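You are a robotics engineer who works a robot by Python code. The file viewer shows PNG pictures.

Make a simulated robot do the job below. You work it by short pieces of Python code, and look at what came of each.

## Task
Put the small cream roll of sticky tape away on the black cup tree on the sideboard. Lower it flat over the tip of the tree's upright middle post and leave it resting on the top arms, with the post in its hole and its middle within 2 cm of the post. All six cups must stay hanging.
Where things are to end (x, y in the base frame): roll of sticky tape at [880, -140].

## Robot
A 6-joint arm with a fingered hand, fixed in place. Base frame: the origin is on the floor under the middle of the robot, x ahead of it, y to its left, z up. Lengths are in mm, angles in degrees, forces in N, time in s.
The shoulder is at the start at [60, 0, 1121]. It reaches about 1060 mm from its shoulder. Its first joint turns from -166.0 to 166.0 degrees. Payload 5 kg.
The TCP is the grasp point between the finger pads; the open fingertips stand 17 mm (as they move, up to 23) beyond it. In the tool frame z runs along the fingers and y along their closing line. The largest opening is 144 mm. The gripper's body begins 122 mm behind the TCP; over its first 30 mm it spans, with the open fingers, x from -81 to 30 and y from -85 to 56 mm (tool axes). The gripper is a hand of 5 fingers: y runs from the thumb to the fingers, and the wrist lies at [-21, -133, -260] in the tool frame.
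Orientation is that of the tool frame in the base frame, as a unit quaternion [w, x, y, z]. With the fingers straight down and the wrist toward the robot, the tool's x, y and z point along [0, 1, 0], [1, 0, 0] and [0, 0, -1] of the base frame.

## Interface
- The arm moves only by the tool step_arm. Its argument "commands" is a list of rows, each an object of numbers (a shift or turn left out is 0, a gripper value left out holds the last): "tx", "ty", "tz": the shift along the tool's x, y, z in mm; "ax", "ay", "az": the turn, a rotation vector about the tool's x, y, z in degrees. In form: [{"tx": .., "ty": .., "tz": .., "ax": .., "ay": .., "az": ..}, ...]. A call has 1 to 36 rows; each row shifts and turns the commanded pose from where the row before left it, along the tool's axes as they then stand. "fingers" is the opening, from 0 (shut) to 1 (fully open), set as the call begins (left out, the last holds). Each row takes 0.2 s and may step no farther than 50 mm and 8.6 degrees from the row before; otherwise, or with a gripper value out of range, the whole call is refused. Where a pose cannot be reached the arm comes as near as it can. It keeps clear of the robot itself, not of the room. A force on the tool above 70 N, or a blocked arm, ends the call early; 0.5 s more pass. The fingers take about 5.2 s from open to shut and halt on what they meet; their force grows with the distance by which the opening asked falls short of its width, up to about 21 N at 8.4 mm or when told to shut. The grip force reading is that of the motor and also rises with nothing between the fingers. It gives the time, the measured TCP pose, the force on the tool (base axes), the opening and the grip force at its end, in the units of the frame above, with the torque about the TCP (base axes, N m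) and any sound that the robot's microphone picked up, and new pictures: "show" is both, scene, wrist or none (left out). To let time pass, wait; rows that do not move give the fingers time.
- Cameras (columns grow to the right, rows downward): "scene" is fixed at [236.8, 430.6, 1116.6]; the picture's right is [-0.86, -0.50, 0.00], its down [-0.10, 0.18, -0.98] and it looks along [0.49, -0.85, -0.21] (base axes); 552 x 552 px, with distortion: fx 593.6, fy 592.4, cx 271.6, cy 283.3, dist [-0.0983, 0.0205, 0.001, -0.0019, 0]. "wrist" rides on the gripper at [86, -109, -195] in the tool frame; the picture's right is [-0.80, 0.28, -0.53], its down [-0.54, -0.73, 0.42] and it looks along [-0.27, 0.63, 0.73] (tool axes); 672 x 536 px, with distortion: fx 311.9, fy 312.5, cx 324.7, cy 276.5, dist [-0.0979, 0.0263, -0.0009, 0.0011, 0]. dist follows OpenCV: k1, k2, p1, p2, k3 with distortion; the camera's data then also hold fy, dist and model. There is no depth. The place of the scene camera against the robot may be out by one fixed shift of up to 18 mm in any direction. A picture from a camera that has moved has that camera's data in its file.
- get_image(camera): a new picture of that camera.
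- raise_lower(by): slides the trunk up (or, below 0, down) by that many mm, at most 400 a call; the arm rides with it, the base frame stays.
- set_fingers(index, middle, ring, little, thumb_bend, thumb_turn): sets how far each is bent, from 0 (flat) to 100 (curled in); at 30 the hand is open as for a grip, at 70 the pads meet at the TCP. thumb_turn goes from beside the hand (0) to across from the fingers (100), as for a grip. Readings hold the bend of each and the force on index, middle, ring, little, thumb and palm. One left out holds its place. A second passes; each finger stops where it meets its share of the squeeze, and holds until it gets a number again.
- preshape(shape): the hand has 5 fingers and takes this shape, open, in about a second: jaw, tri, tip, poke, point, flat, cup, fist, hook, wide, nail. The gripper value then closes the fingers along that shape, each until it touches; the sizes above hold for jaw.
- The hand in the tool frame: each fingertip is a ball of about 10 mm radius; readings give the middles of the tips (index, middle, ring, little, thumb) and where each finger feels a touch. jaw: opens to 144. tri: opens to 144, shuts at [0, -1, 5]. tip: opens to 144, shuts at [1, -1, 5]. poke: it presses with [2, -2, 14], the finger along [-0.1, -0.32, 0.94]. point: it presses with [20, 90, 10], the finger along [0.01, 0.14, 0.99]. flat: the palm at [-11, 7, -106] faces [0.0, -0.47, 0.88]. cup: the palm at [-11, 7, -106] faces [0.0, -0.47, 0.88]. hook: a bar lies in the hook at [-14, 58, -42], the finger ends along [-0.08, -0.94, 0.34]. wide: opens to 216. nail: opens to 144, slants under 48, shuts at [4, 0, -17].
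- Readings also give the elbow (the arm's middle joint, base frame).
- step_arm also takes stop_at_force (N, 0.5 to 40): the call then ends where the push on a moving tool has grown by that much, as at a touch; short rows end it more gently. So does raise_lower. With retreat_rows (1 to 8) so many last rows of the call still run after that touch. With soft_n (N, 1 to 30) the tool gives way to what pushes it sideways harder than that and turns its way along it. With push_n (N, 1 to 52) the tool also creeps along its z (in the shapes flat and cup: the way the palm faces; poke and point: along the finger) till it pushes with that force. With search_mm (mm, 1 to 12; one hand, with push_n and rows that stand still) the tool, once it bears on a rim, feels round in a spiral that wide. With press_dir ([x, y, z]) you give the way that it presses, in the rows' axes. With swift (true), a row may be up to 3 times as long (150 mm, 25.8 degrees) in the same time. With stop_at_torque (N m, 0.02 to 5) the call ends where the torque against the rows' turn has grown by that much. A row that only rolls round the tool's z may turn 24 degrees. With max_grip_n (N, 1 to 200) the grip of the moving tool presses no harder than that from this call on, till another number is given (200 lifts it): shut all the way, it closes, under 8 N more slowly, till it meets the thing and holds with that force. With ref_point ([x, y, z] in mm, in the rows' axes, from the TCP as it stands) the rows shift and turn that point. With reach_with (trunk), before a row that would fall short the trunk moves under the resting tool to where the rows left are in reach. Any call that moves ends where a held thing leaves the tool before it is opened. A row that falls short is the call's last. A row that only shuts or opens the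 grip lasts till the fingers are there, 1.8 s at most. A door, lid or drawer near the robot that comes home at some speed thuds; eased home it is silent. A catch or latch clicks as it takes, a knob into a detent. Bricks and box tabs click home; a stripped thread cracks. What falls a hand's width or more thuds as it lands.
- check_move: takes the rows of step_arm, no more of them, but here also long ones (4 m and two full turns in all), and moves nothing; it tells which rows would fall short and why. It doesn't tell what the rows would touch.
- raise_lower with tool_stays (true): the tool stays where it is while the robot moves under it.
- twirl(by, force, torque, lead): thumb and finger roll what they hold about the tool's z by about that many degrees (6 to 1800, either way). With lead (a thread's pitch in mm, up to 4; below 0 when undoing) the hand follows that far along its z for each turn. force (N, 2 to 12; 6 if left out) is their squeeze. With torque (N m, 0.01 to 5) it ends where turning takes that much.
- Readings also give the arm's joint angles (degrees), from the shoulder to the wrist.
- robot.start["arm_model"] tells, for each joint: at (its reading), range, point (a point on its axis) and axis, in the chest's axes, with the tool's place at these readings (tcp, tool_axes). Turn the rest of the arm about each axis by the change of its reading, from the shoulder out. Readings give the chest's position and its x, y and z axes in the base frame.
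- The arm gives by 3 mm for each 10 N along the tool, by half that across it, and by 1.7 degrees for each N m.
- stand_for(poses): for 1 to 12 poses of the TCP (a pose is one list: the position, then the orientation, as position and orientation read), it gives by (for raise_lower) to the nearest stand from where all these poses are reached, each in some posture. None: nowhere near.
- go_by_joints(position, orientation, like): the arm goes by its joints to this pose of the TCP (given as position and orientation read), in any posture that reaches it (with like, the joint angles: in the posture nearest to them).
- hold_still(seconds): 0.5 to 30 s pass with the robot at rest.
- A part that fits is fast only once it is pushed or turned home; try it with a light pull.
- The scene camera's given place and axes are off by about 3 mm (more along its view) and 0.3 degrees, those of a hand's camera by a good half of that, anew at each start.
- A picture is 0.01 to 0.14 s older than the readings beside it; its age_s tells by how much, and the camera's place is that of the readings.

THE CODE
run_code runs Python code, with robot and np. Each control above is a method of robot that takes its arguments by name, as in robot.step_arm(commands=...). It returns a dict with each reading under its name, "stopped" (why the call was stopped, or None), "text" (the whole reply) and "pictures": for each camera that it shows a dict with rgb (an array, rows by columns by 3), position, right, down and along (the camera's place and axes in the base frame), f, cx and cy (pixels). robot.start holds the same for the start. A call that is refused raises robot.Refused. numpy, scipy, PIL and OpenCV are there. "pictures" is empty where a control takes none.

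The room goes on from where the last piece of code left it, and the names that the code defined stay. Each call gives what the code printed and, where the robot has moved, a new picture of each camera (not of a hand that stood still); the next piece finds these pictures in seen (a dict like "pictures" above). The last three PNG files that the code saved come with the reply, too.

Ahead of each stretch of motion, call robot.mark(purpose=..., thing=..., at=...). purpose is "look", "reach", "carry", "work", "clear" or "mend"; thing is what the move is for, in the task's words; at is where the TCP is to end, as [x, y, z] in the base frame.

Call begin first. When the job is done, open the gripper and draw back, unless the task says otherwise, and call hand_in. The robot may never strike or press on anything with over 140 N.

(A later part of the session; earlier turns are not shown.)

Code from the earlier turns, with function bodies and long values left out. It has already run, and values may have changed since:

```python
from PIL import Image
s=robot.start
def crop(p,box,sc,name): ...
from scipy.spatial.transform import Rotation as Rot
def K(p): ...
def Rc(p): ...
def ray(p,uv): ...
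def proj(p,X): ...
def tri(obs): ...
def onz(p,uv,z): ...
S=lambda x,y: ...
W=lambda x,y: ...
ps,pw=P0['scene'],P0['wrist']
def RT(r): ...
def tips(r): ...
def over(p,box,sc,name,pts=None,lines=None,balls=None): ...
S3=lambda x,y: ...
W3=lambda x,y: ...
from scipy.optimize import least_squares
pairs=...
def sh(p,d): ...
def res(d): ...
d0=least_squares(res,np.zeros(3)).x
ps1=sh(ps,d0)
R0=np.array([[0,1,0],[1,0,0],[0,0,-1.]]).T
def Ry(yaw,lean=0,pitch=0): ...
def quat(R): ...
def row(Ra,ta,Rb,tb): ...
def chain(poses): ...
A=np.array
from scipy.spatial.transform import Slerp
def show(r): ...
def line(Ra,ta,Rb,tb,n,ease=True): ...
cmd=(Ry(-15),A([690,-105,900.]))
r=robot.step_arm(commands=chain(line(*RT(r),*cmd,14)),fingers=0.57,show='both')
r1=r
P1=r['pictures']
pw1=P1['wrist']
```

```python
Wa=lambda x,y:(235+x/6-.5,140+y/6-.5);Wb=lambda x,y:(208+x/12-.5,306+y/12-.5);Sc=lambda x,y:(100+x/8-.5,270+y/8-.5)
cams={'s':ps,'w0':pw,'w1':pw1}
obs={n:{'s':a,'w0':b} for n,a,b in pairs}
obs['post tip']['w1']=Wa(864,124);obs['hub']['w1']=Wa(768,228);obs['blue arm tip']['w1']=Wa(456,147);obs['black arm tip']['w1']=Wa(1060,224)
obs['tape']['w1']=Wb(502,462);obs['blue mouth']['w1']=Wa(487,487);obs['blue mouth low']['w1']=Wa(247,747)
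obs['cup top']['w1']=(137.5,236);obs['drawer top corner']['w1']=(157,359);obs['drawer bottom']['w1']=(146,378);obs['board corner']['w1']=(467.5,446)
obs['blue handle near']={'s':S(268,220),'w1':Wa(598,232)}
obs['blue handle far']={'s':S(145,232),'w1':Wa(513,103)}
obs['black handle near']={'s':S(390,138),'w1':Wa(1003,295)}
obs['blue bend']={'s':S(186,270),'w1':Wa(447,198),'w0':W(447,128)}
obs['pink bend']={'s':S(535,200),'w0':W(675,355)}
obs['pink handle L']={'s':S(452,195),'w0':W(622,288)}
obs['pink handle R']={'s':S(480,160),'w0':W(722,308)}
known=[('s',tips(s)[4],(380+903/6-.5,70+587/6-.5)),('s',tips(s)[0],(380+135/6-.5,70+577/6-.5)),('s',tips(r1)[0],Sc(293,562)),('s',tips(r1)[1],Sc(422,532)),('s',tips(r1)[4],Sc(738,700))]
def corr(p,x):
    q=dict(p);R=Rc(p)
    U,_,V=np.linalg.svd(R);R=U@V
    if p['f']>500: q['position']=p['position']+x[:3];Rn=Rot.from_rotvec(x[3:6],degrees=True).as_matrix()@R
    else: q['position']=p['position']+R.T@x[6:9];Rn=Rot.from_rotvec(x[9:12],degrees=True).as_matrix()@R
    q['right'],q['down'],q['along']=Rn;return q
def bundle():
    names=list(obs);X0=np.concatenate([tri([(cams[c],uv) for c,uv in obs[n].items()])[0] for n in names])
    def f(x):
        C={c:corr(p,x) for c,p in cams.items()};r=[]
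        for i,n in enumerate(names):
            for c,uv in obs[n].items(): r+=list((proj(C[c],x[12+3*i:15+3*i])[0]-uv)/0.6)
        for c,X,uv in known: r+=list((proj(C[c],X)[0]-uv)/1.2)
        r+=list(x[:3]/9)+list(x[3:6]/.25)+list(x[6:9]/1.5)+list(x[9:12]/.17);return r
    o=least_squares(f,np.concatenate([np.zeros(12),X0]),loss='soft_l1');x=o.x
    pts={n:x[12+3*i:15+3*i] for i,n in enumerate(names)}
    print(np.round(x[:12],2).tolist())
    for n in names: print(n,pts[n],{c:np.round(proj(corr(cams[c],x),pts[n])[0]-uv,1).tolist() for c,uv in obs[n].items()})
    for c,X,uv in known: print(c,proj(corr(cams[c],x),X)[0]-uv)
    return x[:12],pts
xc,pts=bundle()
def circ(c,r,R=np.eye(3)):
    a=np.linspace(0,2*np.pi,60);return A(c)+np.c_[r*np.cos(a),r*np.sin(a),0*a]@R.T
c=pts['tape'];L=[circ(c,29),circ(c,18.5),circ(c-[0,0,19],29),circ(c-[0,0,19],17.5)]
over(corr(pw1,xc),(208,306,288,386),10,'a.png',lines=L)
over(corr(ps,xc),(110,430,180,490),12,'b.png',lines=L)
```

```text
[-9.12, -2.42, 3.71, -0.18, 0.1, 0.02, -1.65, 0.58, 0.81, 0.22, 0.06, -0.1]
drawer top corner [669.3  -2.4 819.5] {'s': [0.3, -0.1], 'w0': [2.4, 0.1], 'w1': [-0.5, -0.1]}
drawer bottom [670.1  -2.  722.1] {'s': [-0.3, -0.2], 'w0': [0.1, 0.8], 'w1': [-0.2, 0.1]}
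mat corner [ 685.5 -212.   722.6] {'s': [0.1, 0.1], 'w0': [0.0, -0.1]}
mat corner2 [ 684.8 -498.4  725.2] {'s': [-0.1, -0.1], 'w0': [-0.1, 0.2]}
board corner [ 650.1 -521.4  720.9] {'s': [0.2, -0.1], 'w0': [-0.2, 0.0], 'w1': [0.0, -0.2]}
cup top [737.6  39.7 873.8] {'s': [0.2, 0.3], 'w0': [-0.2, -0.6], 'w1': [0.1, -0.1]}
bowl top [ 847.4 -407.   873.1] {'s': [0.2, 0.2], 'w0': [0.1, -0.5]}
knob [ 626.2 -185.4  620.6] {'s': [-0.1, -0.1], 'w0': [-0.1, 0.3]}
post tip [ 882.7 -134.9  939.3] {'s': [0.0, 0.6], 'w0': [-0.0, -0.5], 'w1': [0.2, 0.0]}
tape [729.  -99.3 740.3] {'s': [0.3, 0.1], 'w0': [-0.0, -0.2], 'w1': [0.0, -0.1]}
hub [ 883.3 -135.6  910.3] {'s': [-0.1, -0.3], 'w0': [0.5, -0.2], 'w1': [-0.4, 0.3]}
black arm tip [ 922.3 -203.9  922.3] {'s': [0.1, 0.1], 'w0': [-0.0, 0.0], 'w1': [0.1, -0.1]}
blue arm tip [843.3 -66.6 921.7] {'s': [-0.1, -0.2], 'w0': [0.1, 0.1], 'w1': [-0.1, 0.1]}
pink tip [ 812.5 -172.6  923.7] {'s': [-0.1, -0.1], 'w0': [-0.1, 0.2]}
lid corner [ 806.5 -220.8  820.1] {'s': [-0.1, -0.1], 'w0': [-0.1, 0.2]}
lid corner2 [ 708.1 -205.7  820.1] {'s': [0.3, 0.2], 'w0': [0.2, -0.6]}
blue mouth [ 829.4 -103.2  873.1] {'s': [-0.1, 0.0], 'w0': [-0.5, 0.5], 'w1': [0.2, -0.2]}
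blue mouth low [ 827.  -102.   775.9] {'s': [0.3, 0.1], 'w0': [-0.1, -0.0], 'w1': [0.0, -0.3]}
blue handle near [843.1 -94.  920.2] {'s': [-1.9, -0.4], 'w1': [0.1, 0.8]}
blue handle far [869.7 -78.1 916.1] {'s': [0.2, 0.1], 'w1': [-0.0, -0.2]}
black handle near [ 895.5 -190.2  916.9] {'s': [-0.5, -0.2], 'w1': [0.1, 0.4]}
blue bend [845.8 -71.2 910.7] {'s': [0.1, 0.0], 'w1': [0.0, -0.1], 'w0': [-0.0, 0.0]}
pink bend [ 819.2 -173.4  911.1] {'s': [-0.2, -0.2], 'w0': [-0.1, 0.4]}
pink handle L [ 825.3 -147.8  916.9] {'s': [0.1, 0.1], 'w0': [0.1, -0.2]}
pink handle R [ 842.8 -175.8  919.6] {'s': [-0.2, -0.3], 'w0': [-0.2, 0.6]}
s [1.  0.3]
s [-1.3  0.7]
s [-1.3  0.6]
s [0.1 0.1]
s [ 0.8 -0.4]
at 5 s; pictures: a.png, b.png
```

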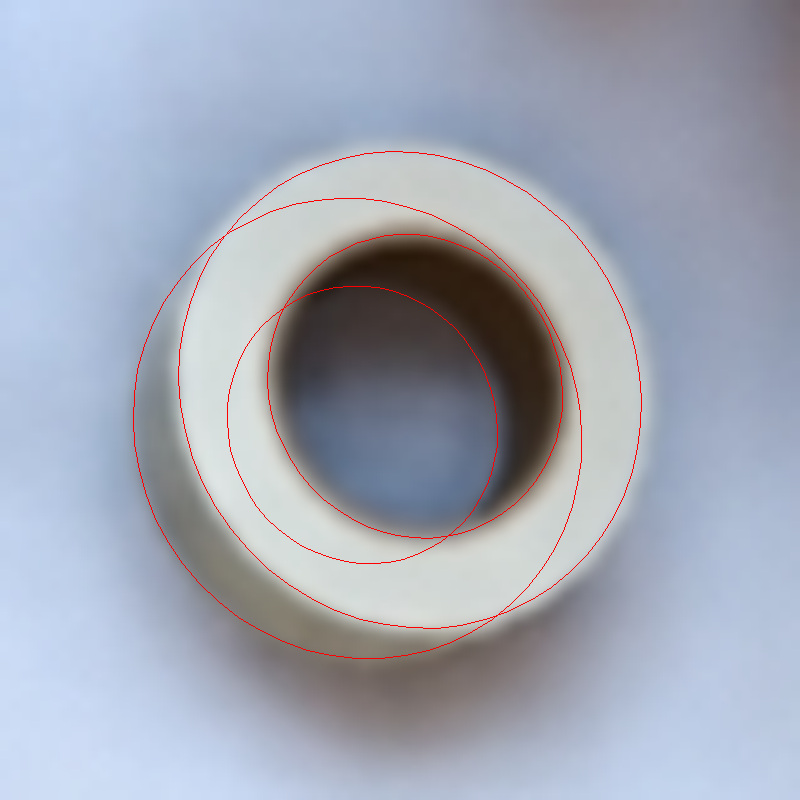

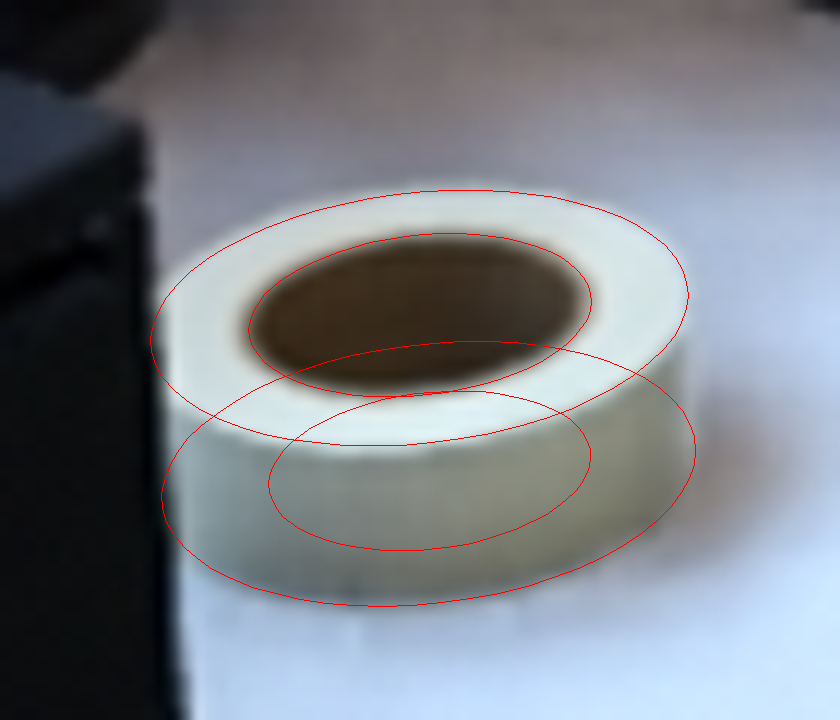

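```python
psc=corr(ps,xc)
def ontool(p,uv,r,x):
    R,t=RT(r);o,d=ray(p,uv);o=R.T@(o-t);d=R.T@d;return o+d*(x-o[0])/d[0]
T0=lambda x,y:(380+x/6-.5,70+y/6-.5)
for n,uv,x in [('iPIP',T0(208,319),24),('iDIP',T0(152,478),21),('mPIP',T0(124,296),-1),('mDIP',T0(108,480),-4),('iMCP',T0(305,20),22),('tIP',T0(868,437),12)]: print(n,ontool(psc,uv,s,x))
R,t=RT(r1)
for n,a,b in [('iPIP',Sc(155,220),Wa(735,560)),('iDIP',Sc(192,437),Wa(580,728))]:
    X,e=tri([(psc,a),(corr(pw1,xc),b)]);print(n,R.T@(X-t),e)
def cyl(c,ax,r,l):
    ax=A(ax,float);ax/=np.linalg.norm(ax);u=np.cross([0,0,1],ax);u/=np.linalg.norm(u);M=np.c_[u,np.cross(ax,u),ax]
    return [circ(A(c)+ax*k*l/2,r,M) for k in(-1,0,1)]
L=[]
for z in(873,776):
    L+=cyl([834,-163,z],[-.5,.866,-0.12],26,54)+cyl([852,-90,z-2],[-.866,-.5,0.1],25,54)
over(psc,(20,270,170,450),6,'a.png',lines=L)
over(corr(pw,xc),(180,85,300,205),8,'b.png',lines=L)
over(corr(pw1,xc),(235,140,425,310),5,'c.png',lines=L)
```

```text
iPIP [ 24.   60.6 -51.1]
iDIP [ 21.   72.8 -17.5]
mPIP [ -1.   87.7 -58.1]
mDIP [ -4.   91.1 -17.5]
iMCP [  22.    42.3 -112.7]
tIP [ 12.  -74.3 -26.7]
iPIP [ 23.8  64.8 -50.5] [0.2, 0.2]
iDIP [ 22.1  59.7 -15.8] [0.4, 0.4]
at 5 s; pictures: a.png, b.png, c.png
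```

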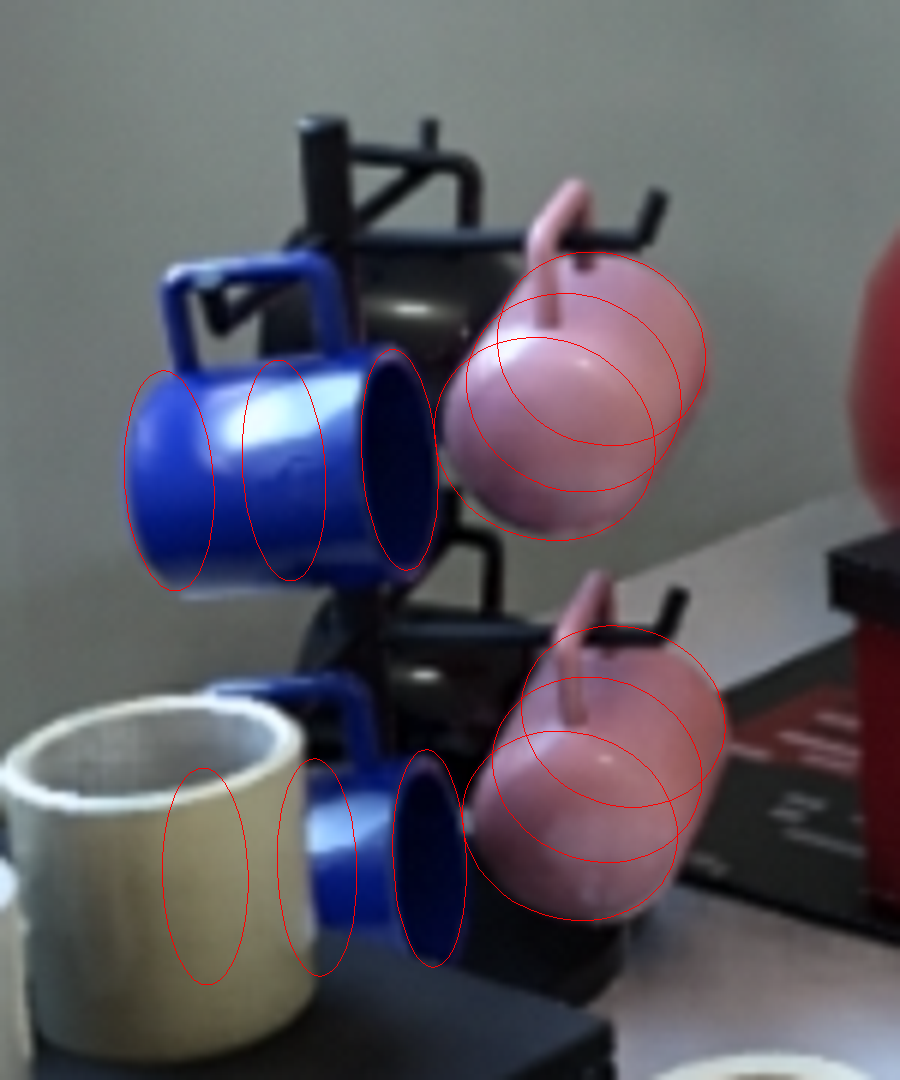

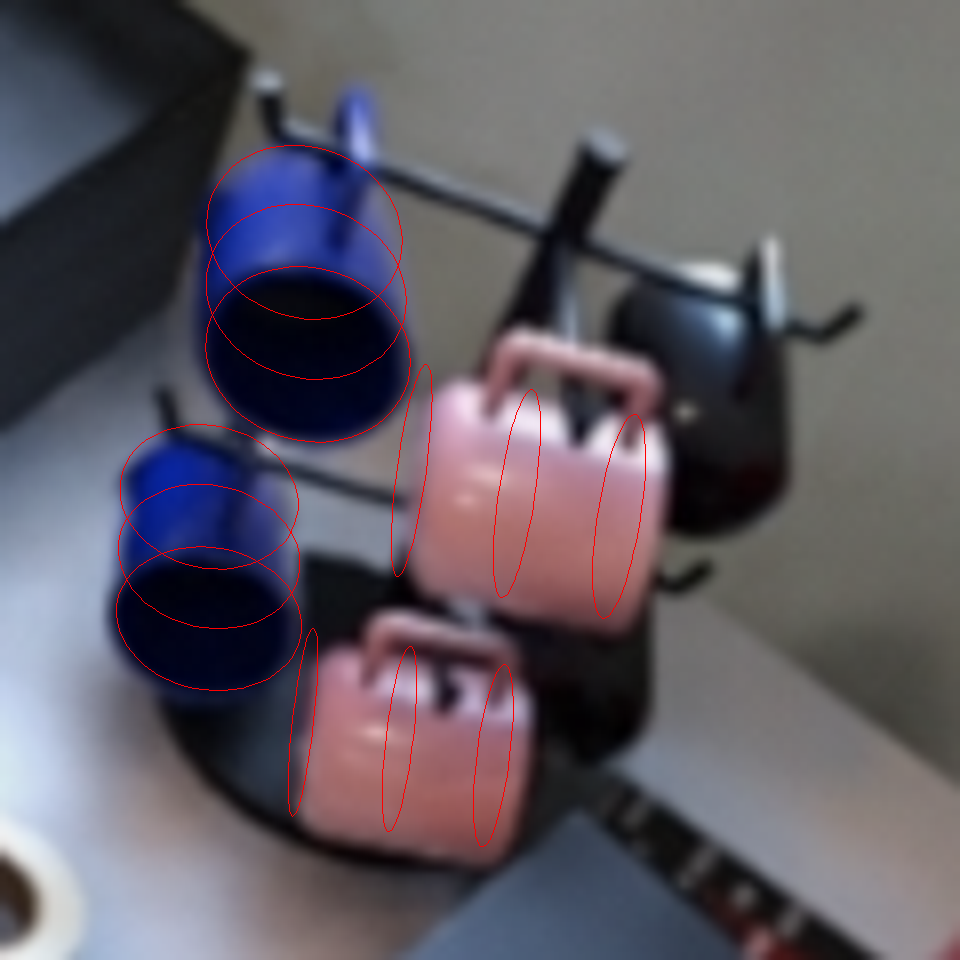

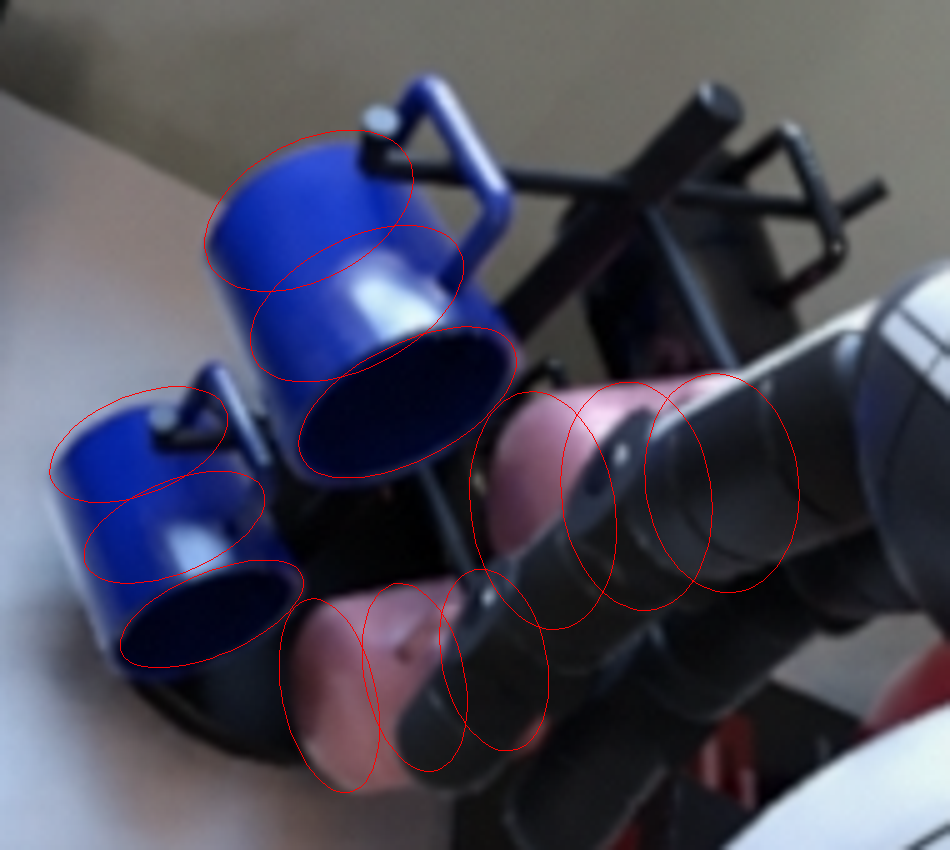

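```python
am=s['arm_model']
def fk(q,chest=A([1,-.3,1121.5])):
    R=np.eye(3);t=np.zeros(3)
    for i in range(7):
        ax=A(am['axis'][i]);
        if np.linalg.norm(ax)<.5: continue
        Q=Rot.from_rotvec(ax/np.linalg.norm(ax)*(q[i]-am['at'][i]),degrees=True).as_matrix();p=A(am['point'][i])
        t=t+R@(p-Q@p);R=R@Q
    return R@A(am['tool_axes']).T,R@A(am['tcp'])+t+chest
print(fk(r1['joint angles'])[1])
def ik(R,t,q0,dz=0):
    def f(q):
        a,b=fk(q);return np.r_[b+[0,0,dz]-t,5*Rot.from_matrix(a.T@R).as_rotvec(degrees=True),1e-3*(q-q0)]
    o=least_squares(f,A(q0,float));return o.x,np.abs(o.fun[:6]).max()
for yaw,dz in[(-8,0),(-10,0),(-8,-160)]:
    q=A(r1['joint angles']);print(yaw,dz)
    for i,(R,t) in enumerate(line(*RT(r1),Ry(yaw),[729,-99,739],10,False)):
        q,e=ik(R,t,q,dz*i/10);print(t,q,round(e,2))
    for t in([715,-99,850],[740,-102,980],[880,-137,980],[880,-137,930]):
        q,e=ik(Ry(yaw),A(t),q,dz);print(t,q,round(e,2))
print(robot.check_move(commands=chain(line(*RT(r1),Ry(-8),[729,-99,739],14)))['text'])
```

```text
[ 688.3 -105.   903.3]
-8 0
[ 688.  -104.4  901.1] [ 10.4  25.    0.  110.4 -22.5   9.3  21.3] 0.0
[ 692.1 -103.9  884.9] [ 10.4  27.2   0.  109.8 -23.2   7.4  22.5] 0.0
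[ 696.2 -103.3  868.7] [ 10.5  29.5   0.  109.1 -24.5   5.5  24.1] 0.0
[ 700.3 -102.8  852.5] [ 10.5  31.8   0.  108.2 -26.9   3.8  26.8] 0.0
[ 704.4 -102.2  836.3] [ 10.6  34.2   0.  107.3 -32.8   2.1  33. ] 0.0
[ 708.5 -101.7  820. ] [ 10.6  36.5   0.  106.2 -65.2   0.7  65.5] 0.0
[ 712.6 -101.2  803.8] [  10.7   38.9    0.   105.  -175.7    1.1  175.3] 0.0
[ 716.7 -100.6  787.6] [  10.7   41.3    0.   103.7 -190.8    2.4  189.1] 0.0
[ 720.8 -100.1  771.4] [  10.7   43.8    0.   102.3 -195.7    3.7  192.8] 0.0
[724.9 -99.5 755.2] [  10.8   46.2    0.   100.8 -198.7    4.9  194.6] 0.0
[729. -99. 739.] [  10.8   48.7    0.    99.2 -200.9    5.9  195.7] 0.0
[715, -99, 850] [  11.1   33.9    0.   105.  -154.3   -5.3  154.5] 0.0
[740, -102, 980] [  10.9   25.2    0.    96.9 -168.9  -24.3  179.2] 0.0
[880, -137, 980] [  11.6   49.5    0.    57.4 -165.4  -42.1  185.1] 0.0
[880, -137, 930] [  11.6   52.2    0.    59.9 -166.6  -36.   182.8] 0.0
-10 0
[ 688.  -104.4  901.1] [ 10.4  25.    0.  110.4 -22.5   9.3  21.3] 0.0
[ 692.1 -103.9  884.9] [ 10.4  27.2   0.  109.8 -24.5   7.5  23.9] 0.0
[ 696.2 -103.3  868.7] [ 10.4  29.5   0.  109.1 -27.8   5.7  27.7] 0.0
[ 700.3 -102.8  852.5] [ 10.4  31.8   0.  108.3 -33.7   4.   34.1] 0.0
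[ 704.4 -102.2  836.3] [ 10.4  34.1   0.  107.3 -46.4   2.6  47.2] 0.0
[ 708.5 -101.7  820. ] [ 10.4  36.5   0.  106.3 -80.2   1.5  81.1] 0.0
[ 712.6 -101.2  803.8] [  10.4   38.9    0.   105.1 -135.7    1.6  136.2] 0.0
[ 716.7 -100.6  787.6] [  10.3   41.3    0.   103.8 -162.8    2.6  162.5] 0.0
[ 720.8 -100.1  771.4] [  10.3   43.7    0.   102.5 -174.     3.7  172.7] 0.0
[724.9 -99.5 755.2] [  10.3   46.2    0.   101.  -180.     4.8  177.8] 0.0
[729. -99. 739.] [  10.3   48.6    0.    99.4 -183.9    5.8  180.8] 0.0
[715, -99, 850] [  10.6   33.8    0.   105.2 -173.5   -4.7  175.4] 0.0
[740, -102, 980] [  10.4   25.1    0.    97.1 -173.1  -24.1  185. ] 0.0
[880, -137, 980] [  11.2   49.3    0.    57.7 -167.9  -41.8  188.9] 0.0
[880, -137, 930] [  11.2   52.     0.    60.2 -169.4  -35.8  187. ] 0.0
-8 -160
[ 688.  -104.4  901.1] [ 10.4  25.    0.  110.4 -22.5   9.3  21.3] 0.0
[ 692.1 -103.9  884.9] [ 10.4  25.5  -0.  109.6 -19.    9.5  17.1] 0.0
[ 696.2 -103.3  868.7] [ 10.5  26.1  -0.  108.8 -15.5   9.6  13. ] 0.0
[ 700.3 -102.8  852.5] [ 10.5  26.6  -0.  107.9 -12.1   9.8   9. ] 0.0
[ 704.4 -102.2  836.3] [ 10.6  27.2  -0.  107.1  -9.   10.1   5.1] 0.0
[ 708.5 -101.7  820. ] [ 10.6  27.7  -0.  106.2  -6.   10.4   1.4] 0.0
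[ 712.6 -101.2  803.8] [ 10.7  28.3  -0.  105.4  -3.2  10.8  -2.1] 0.0
[ 716.7 -100.6  787.6] [ 10.7  28.8  -0.  104.5  -0.6  11.1  -5.4] 0.0
[ 720.8 -100.1  771.4] [ 10.7  29.4  -0.  103.6   1.8  11.6  -8.6] 0.0
[724.9 -99.5 755.2] [ 10.8  30.   -0.  102.7   4.   12.  -11.6] 0.0
[729. -99. 739.] [ 10.8  30.5  -0.  101.8   6.   12.5 -14.3] 0.0
[715, -99, 850] [ 11.1  19.5  -0.  100.7  -1.9  26.6 -13.6] 0.0
[740, -102, 980] [ 10.9  17.7  -0.   84.3  -9.8  47.8 -16.8] 0.0
[880, -137, 980] [ 11.6  49.3  -0.   35.4 -16.3  68.6 -23. ] 0.0
[880, -137, 930] [ 11.5  47.4  -0.   45.7 -12.8  58.5 -20.3] 0.0
every row is in reach
fingertips at the last pose, as now bent (base frame): [[783.0, -94.0, 732.0], [780.0, -119.0, 732.0], [716.0, -132.0, 817.0], [713.0, -149.0, 826.0], [679.0, -92.0, 734.0]]
at 5 s; pictures: scene, wrist
```

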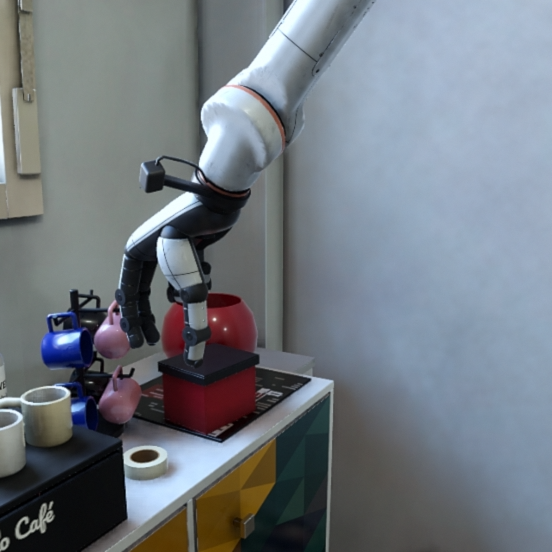

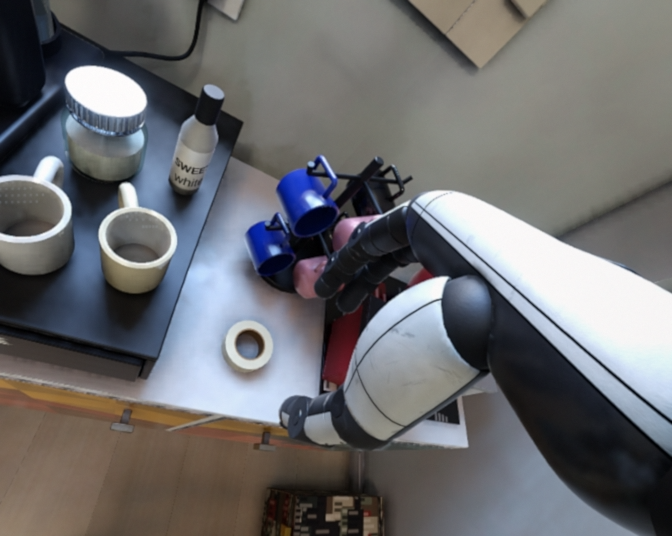

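```python
robot.mark(purpose='reach',thing='roll of sticky tape',at=[729,-99,739])
r=robot.raise_lower(by=-120);show(r)
if not r['stopped']:
    r=robot.step_arm(commands=chain(line(*RT(r),Ry(-8),[723,-98.3,765],6)),fingers=0.53,show='both');show(r)
    r2=r;P2=r['pictures']
    over(corr(P2['scene'],xc),(40,320,240,500),5,'a.png',balls=tips(r2)[[0,1,4]])
    over(corr(P2['wrist'],xc),(200,60,480,460),3,'b.png',balls=tips(r2)[[0,1,4]],lines=[circ(pts['tape'],29.2),circ(pts['tape'],18.5)])
```

```text
{'stopped': None, 'time_s': 7.0, 'position': [689.0, -104.9, 781.8], 'orientation': [0.001, 0.794, 0.608, 0.0], 'wrist_force': [-0.2, 0.3, -0.1], 'ft_torque': [0.04, 0.02, 0.0], 'opening': 82.8, 'finger_force': 0.1, 'shape': 'tri', 'bend': [47.0, 47.0, 95.0, 96.0, 47.0, 100.0], 'finger forces': [0.1, 0.0, 0.1, 0.1, 0.0, 0.1], 'fingertips': [[12.1, 51.9, 5.9], [-13.9, 51.0, 5.7], [-35.1, -9.7, -79.2], [-52.1, -11.3, -88.5], [-0.5, -52.2, 5.0]], 'joint angles': [10.3, 24.9, 0.0, 110.3, -22.9, 9.6, 21.6], 'elbow': [240.1, -29.3, 1304.9], 'trunk travel left (down, up)': [-410.0, 180.0], 'chest position': [0.8, 0.2, 1001.9]}
{'stopped': None, 'time_s': 8.5, 'position': [723.5, -98.7, 765.0], 'orientation': [-0.001, 0.755, 0.656, -0.001], 'wrist_force': [0.2, -0.9, -0.1], 'ft_torque': [-0.01, -0.03, 0.04], 'opening': 76.2, 'finger_force': 0.0, 'shape': 'tri', 'bend': [49.0, 49.0, 95.0, 96.0, 49.0, 100.0], 'finger forces': [0.0, 0.0, 0.0, 0.1, 0.0, 0.0], 'fingertips': [[12.0, 48.1, 6.1], [-12.8, 47.8, 4.6], [-35.1, -9.7, -79.2], [-52.1, -11.3, -88.5], [0.1, -49.3, 4.8]], 'joint angles': [10.9, 31.1, 0.0, 103.0, 8.1, 10.6, -15.7], 'elbow': [271.4, -39.3, 1287.7], "joints allow a turn about the tool's z of": [0.0, 0.0], 'trunk travel left (down, up)': [-410.0, 180.0], 'chest position':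 [1.0, 0.2, 1001.8]}
at 9 s; pictures: scene, wrist, a.png, b.png
```

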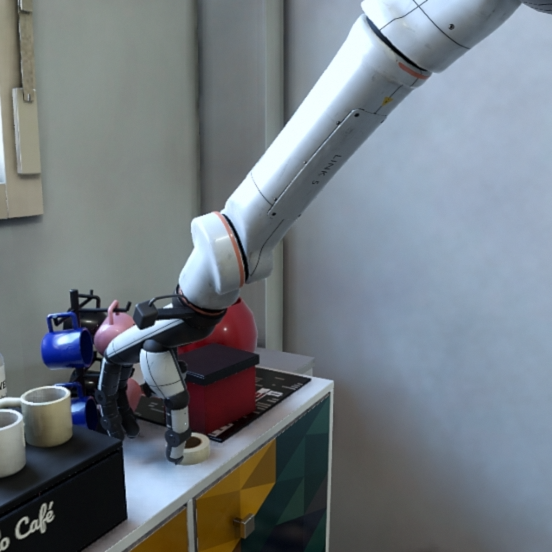

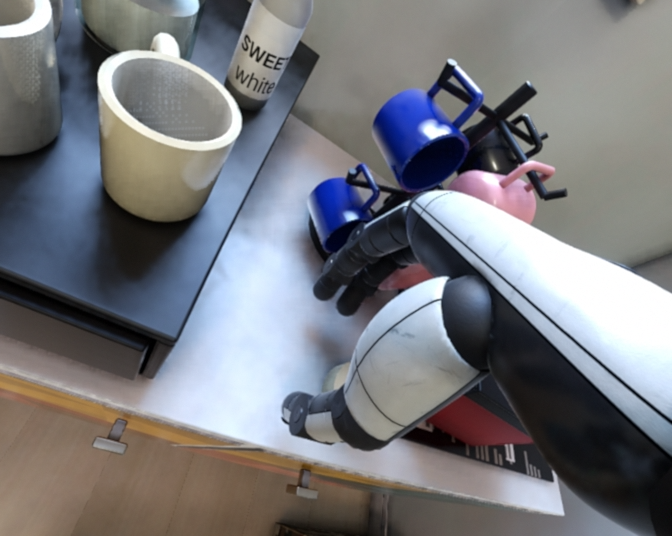

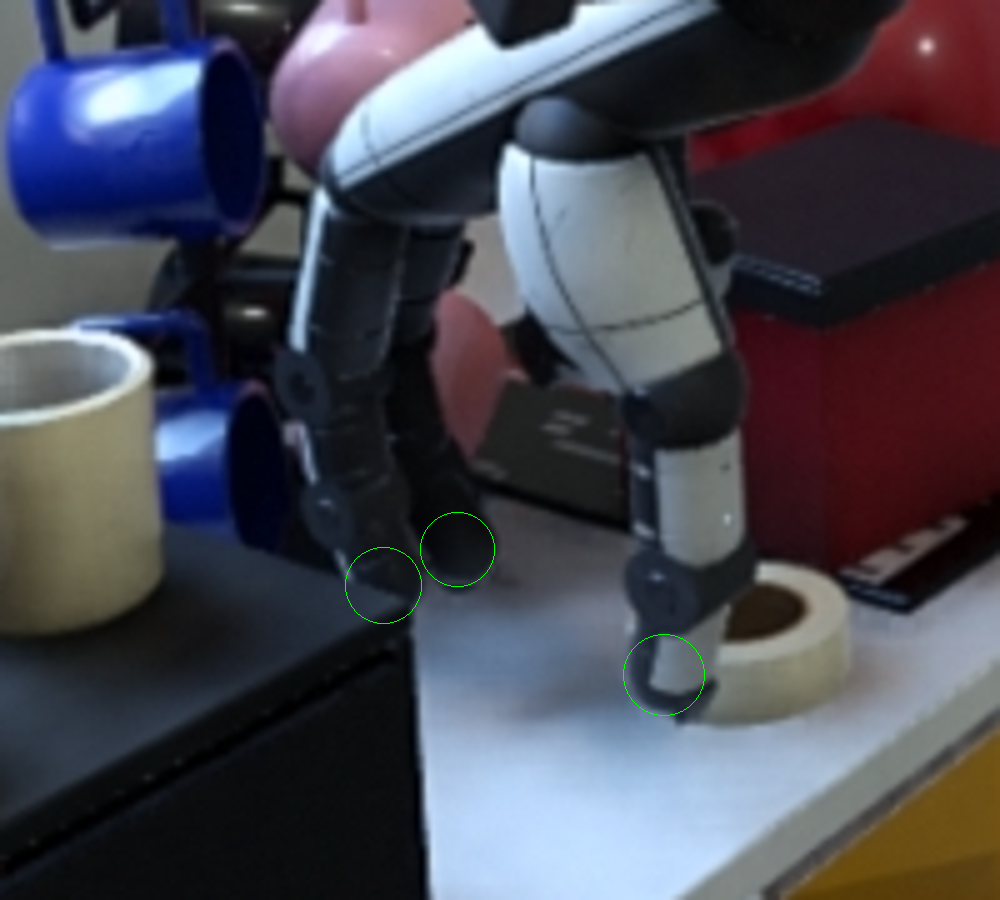

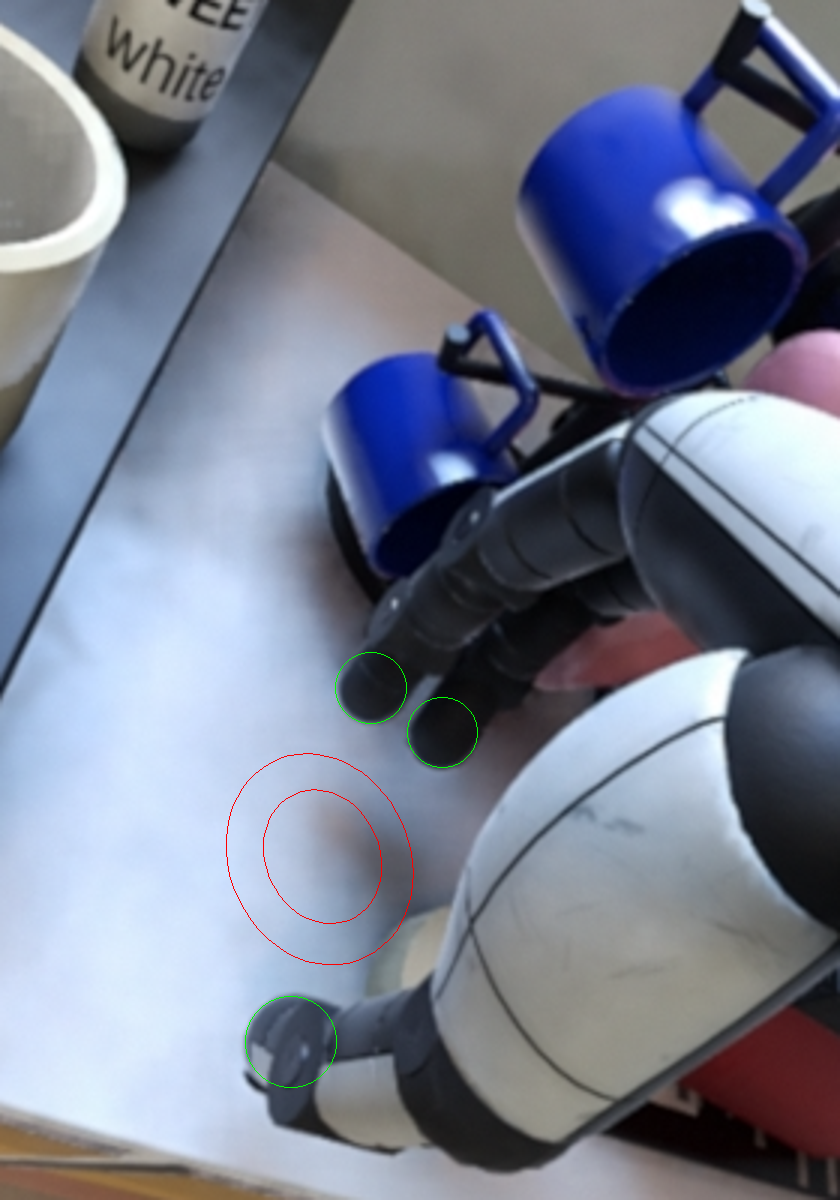

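```python
pa=robot.get_image(camera='scene')['pictures']['scene'];pb=robot.get_image(camera='wrist')['pictures']['wrist']
ims=[Image.fromarray(p['rgb'].astype(np.uint8)).crop((155,415,225,475)).resize((840,720),Image.BICUBIC) for p in (P2['scene'],pa)]
im=Image.new('RGB',(1680,720));im.paste(ims[0],(0,0));im.paste(ims[1],(840,0));im.save('a.png')
crop(pb,(300,345,380,425),10,'b.png')
crop(pb,(420,45,580,215),6,'c.png')
```

```text
at 9 s; pictures: a.png, b.png, c.png
```

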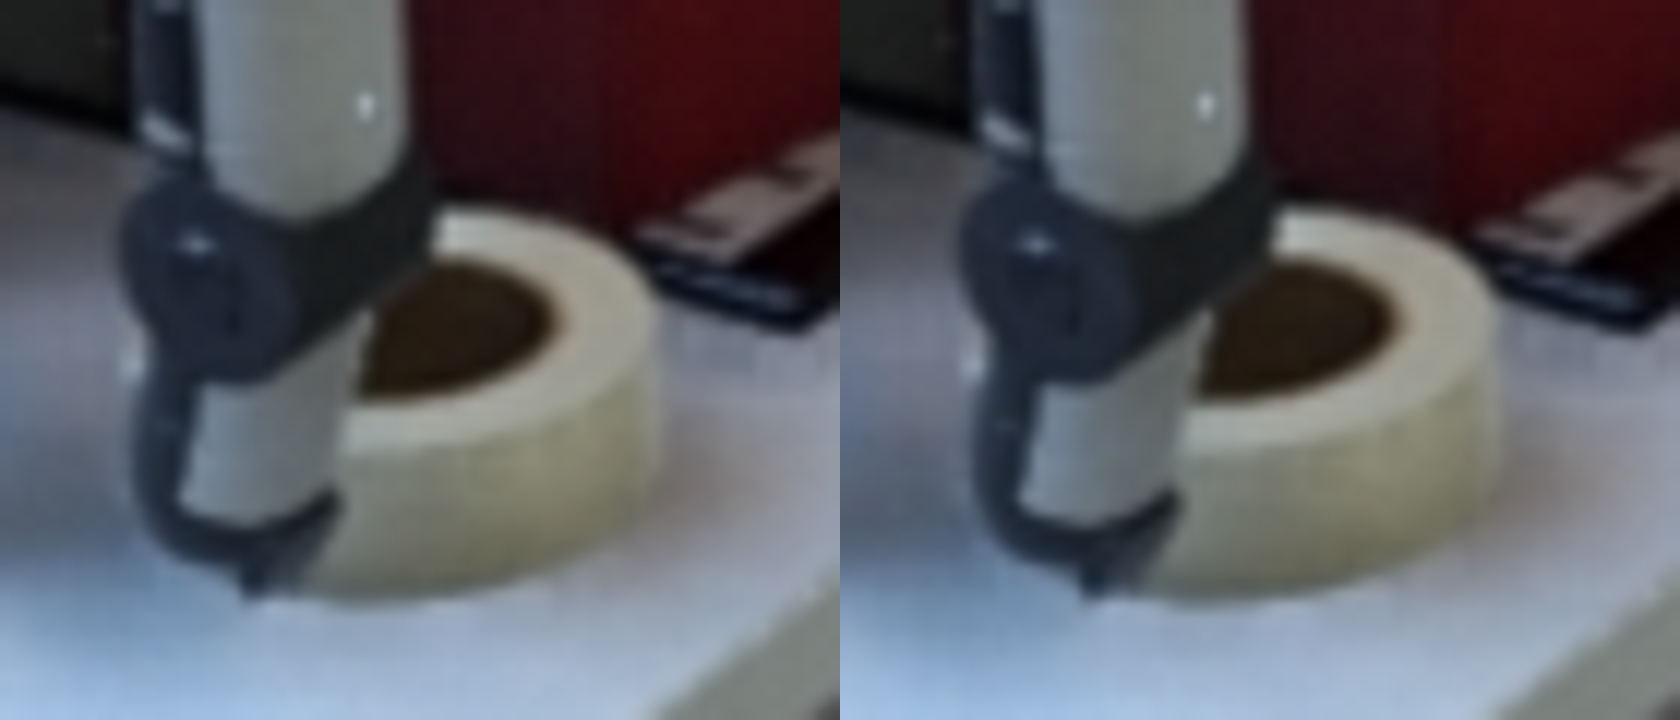

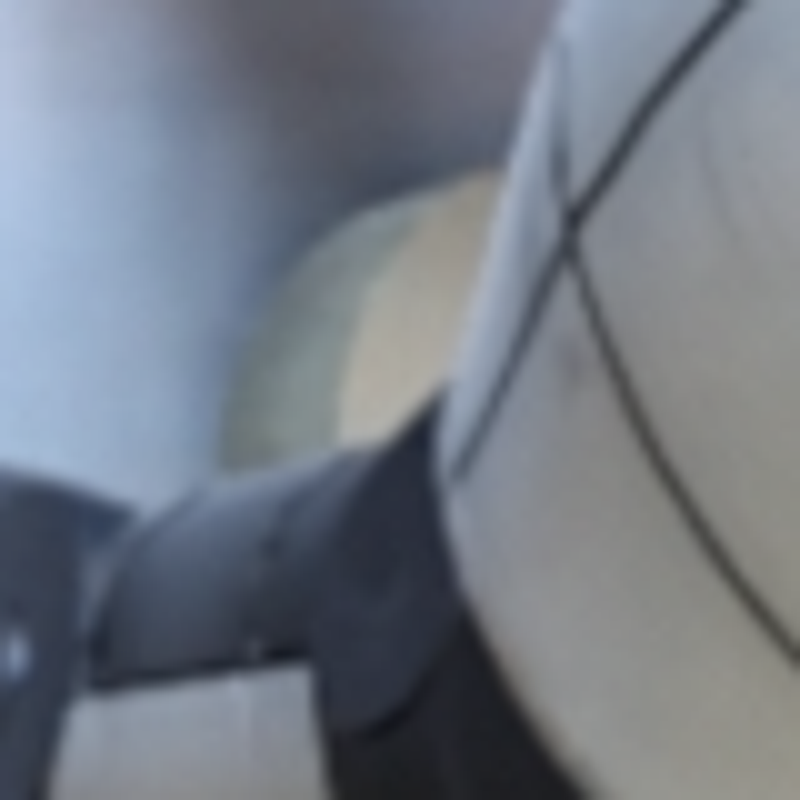

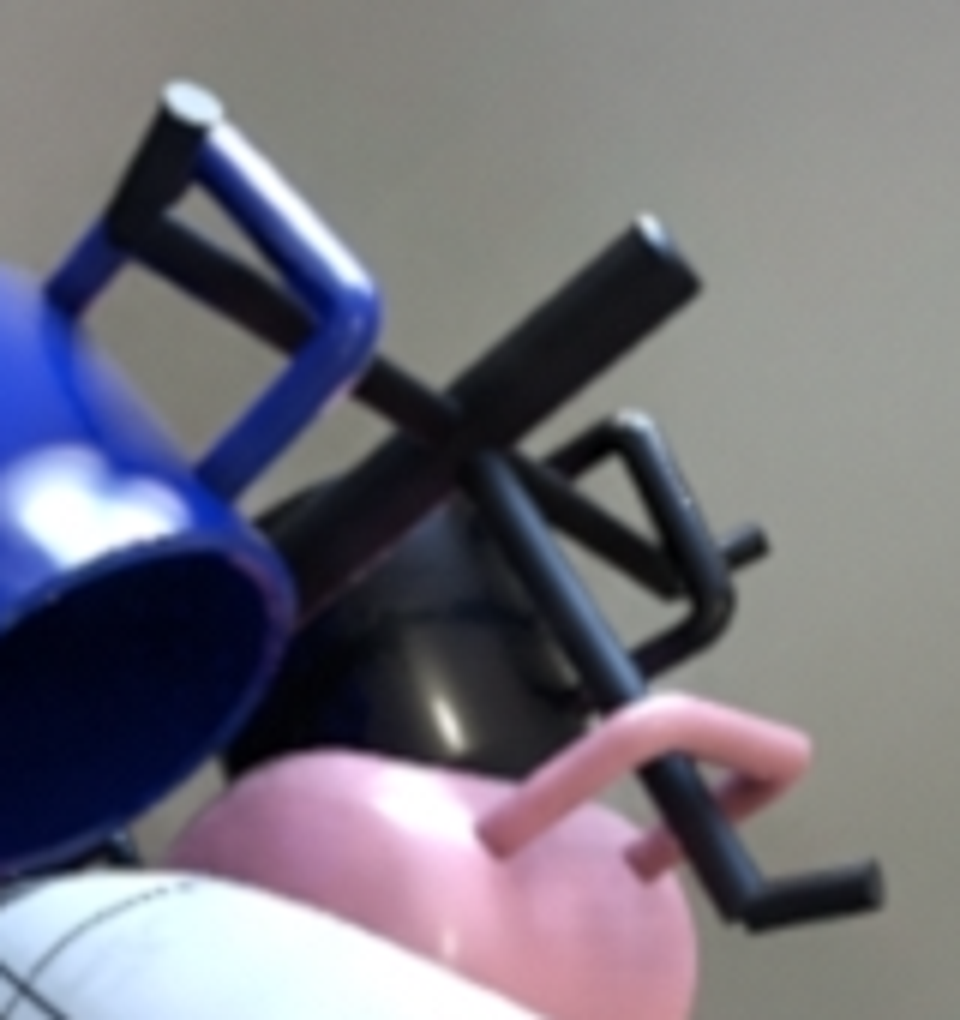

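```python
Wc=lambda x,y:(420+x/6-.5,45+y/6-.5)
cams['w2']=pb
for n,uv in {'post tip':Wc(672,252),'hub':Wc(468,432),'blue arm tip':Wc(192,103),'black arm tip':Wc(760,538),'pink tip':Wc(874,883),'pink bend':Wc(742,908),'blue bend':Wc(132,222),'blue handle near':Wc(352,305),'pink handle L':Wc(668,718),'pink handle R':Wc(790,755),'black handle near':Wc(715,605)}.items(): obs[n]['w2']=uv
known+=[('w2',tips(r2)[0],(200+372/3-.5,60+688/3-.5)),('w2',tips(r2)[1],(200+443/3-.5,60+732/3-.5)),('w2',tips(r2)[4],(200+291/3-.5,60+1040/3-.5))]
xc,pts=bundle()
Sd=lambda x,y:(155+x/12-.5,415+y/12-.5);Wd=lambda x,y:(300+x/10-.5,345+y/10-.5)
zt=pts['tape'][2];a=corr(pa,xc);b=corr(pb,xc)
E=[(onz(a,Sd(*u),zt),29.3) for u in[(450,207),(560,222),(635,265),(657,320),(600,392),(500,436),(370,453)]]+[(onz(a,Sd(*u),zt),18.5) for u in[(450,255),(535,275),(565,320),(500,385),(380,405)]]+[(onz(a,Sd(*u),zt-19),29.3) for u in[(380,606),(520,585),(630,525)]]
F=[(onz(b,Wd(*u),zt),29.3) for u in[(340,430),(358,320),(410,230),(480,175)]]+[(onz(b,Wd(*u),zt-19),29.3) for u in[(220,450),(245,330),(320,240)]]
for G in(E,F,E+F):
    o=least_squares(lambda c:[np.linalg.norm(p[:2]-c)-r for p,r in G],[690,-140]);print(o.x,o.fun)
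tape=np.r_[o.x,zt]
L=[circ(tape,29.3),circ(tape,18.5),circ(tape-[0,0,19],29.3)]
over(a,(155,415,225,475),10,'a.png',lines=L);over(b,(260,300,580,536),3,'b.png',lines=L)
print('edge',onz(b,(150,412),zt-19),onz(b,(400,483),zt-19))
crop(P1['scene'],(110,180,270,370),6,'c.png')
```

```text
[-8.59, -1.99, 6.15, 0.0, 0.04, -0.02, -0.96, 0.53, -0.4, 0.27, 0.25, -0.27]
drawer top corner [668.6  -1.2 820.5] {'s': [0.3, -0.2], 'w0': [2.6, 0.3], 'w1': [-0.7, -0.2]}
drawer bottom [669.3  -0.4 723.2] {'s': [-0.3, -0.2], 'w0': [0.3, 0.9], 'w1': [-0.3, 0.1]}
mat corner [ 684.3 -210.3  722.9] {'s': [0.1, 0.1], 'w0': [0.1, -0.2]}
mat corner2 [ 683.5 -497.   724.4] {'s': [-0.0, -0.0], 'w0': [-0.0, 0.1]}
board corner [ 648.7 -519.8  720.1] {'s': [0.3, 0.0], 'w0': [-0.2, -0.1], 'w1': [0.1, -0.3]}
cup top [737.   40.5 874.8] {'s': [0.2, 0.2], 'w0': [0.0, -0.3], 'w1': [0.0, -0.1]}
bowl top [ 846.5 -406.3  872.3] {'s': [0.2, 0.3], 'w0': [0.2, -0.5]}
knob [ 624.9 -183.2  621.3] {'s': [-0.1, -0.1], 'w0': [-0.1, 0.2]}
post tip [ 881.9 -134.1  939.9] {'s': [0.0, 0.2], 'w0': [-0.1, -0.5], 'w1': [-0.0, -0.3], 'w2': [0.1, 0.3]}
tape [728.  -97.9 740.9] {'s': [0.3, 0.1], 'w0': [0.1, -0.2], 'w1': [-0.1, -0.1]}
hub [ 881.5 -134.5  911.8] {'s': [0.2, -1.1], 'w0': [0.3, -0.5], 'w1': [-0.3, 0.0], 'w2': [-0.2, 0.2]}
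black arm tip [ 921.8 -203.3  922.3] {'s': [0.0, 0.0], 'w0': [-0.0, 0.0], 'w1': [-0.2, -0.4], 'w2': [0.2, 0.2]}
blue arm tip [842.3 -65.5 922.7] {'s': [-0.2, -0.6], 'w0': [-0.1, 0.0], 'w1': [-0.6, -0.3], 'w2': [0.2, 0.4]}
pink tip [ 812.  -172.2  923. ] {'s': [-0.0, 0.3], 'w0': [-0.1, 0.7], 'w2': [0.1, -0.2]}
lid corner [ 805.6 -219.7  820.1] {'s': [-0.1, -0.1], 'w0': [-0.1, 0.3]}
lid corner2 [ 707.2 -204.4  820.4] {'s': [0.3, 0.2], 'w0': [0.2, -0.5]}
blue mouth [ 828.9 -102.6  873.4] {'s': [-0.0, -0.1], 'w0': [-0.4, 0.7], 'w1': [0.1, -0.2]}
blue mouth low [ 826.1 -100.9  776.4] {'s': [0.3, 0.1], 'w0': [-0.0, 0.1], 'w1': [-0.1, -0.3]}
blue handle near [844.5 -94.  919.7] {'s': [-2.6, -0.1], 'w1': [-0.2, 0.2], 'w2': [0.2, 0.1]}
blue handle far [869.8 -78.1 916.2] {'s': [0.1, 0.1], 'w1': [-0.0, -0.1]}
black handle near [ 896.5 -190.6  916.1] {'s': [-0.8, -0.0], 'w1': [-0.2, 0.0], 'w2': [0.3, 0.3]}
blue bend [845.4 -70.4 911. ] {'s': [-0.1, 0.1], 'w1': [-0.5, -0.2], 'w0': [0.0, 0.2], 'w2': [0.3, 0.1]}
pink bend [ 819.6 -172.6  910.1] {'s': [-0.7, 0.4], 'w0': [-0.1, 0.6], 'w2': [0.3, -0.0]}
pink handle L [ 824.5 -147.1  917.1] {'s': [0.2, 0.1], 'w0': [0.1, -0.1], 'w2': [-0.0, -0.1]}
pink handle R [ 841.7 -175.3  920. ] {'s': [0.0, -0.5], 'w0': [-0.2, 0.7], 'w2': [-0.1, -0.1]}
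s [0.7 0.3]
s [-1.5  0.6]
s [-1.2  0.6]
s [0.2 0.1]
s [ 1.  -0.3]
w2 [-0.  -0.4]
w2 [ 0.  -0.3]
w2 [ 0.6 -0.3]
[ 703.3 -158.8] [ 1.3  1.3  0.1 -0.4 -0.5  0.4  0.9 -0.2  0.2 -0.2  0.5  0.5  0.6  0.2
 -0.5]
[ 705.3 -158.4] [-0.2  0.2 -0.1 -0.3 -0.3  0.5  0.1]
[ 703.7 -158.4] [ 1.5  1.7  0.6  0.1 -0.1  0.5  0.7  0.   0.8  0.4  0.7  0.3  0.5  0.4
 -0.  -0.4  0.5  0.8  1.  -0.4  1.   1.1]
edge [649.6  -8.5 721.9] [ 646.1 -225.3  721.9]
at 9 s; pictures: a.png, b.png, c.png
```

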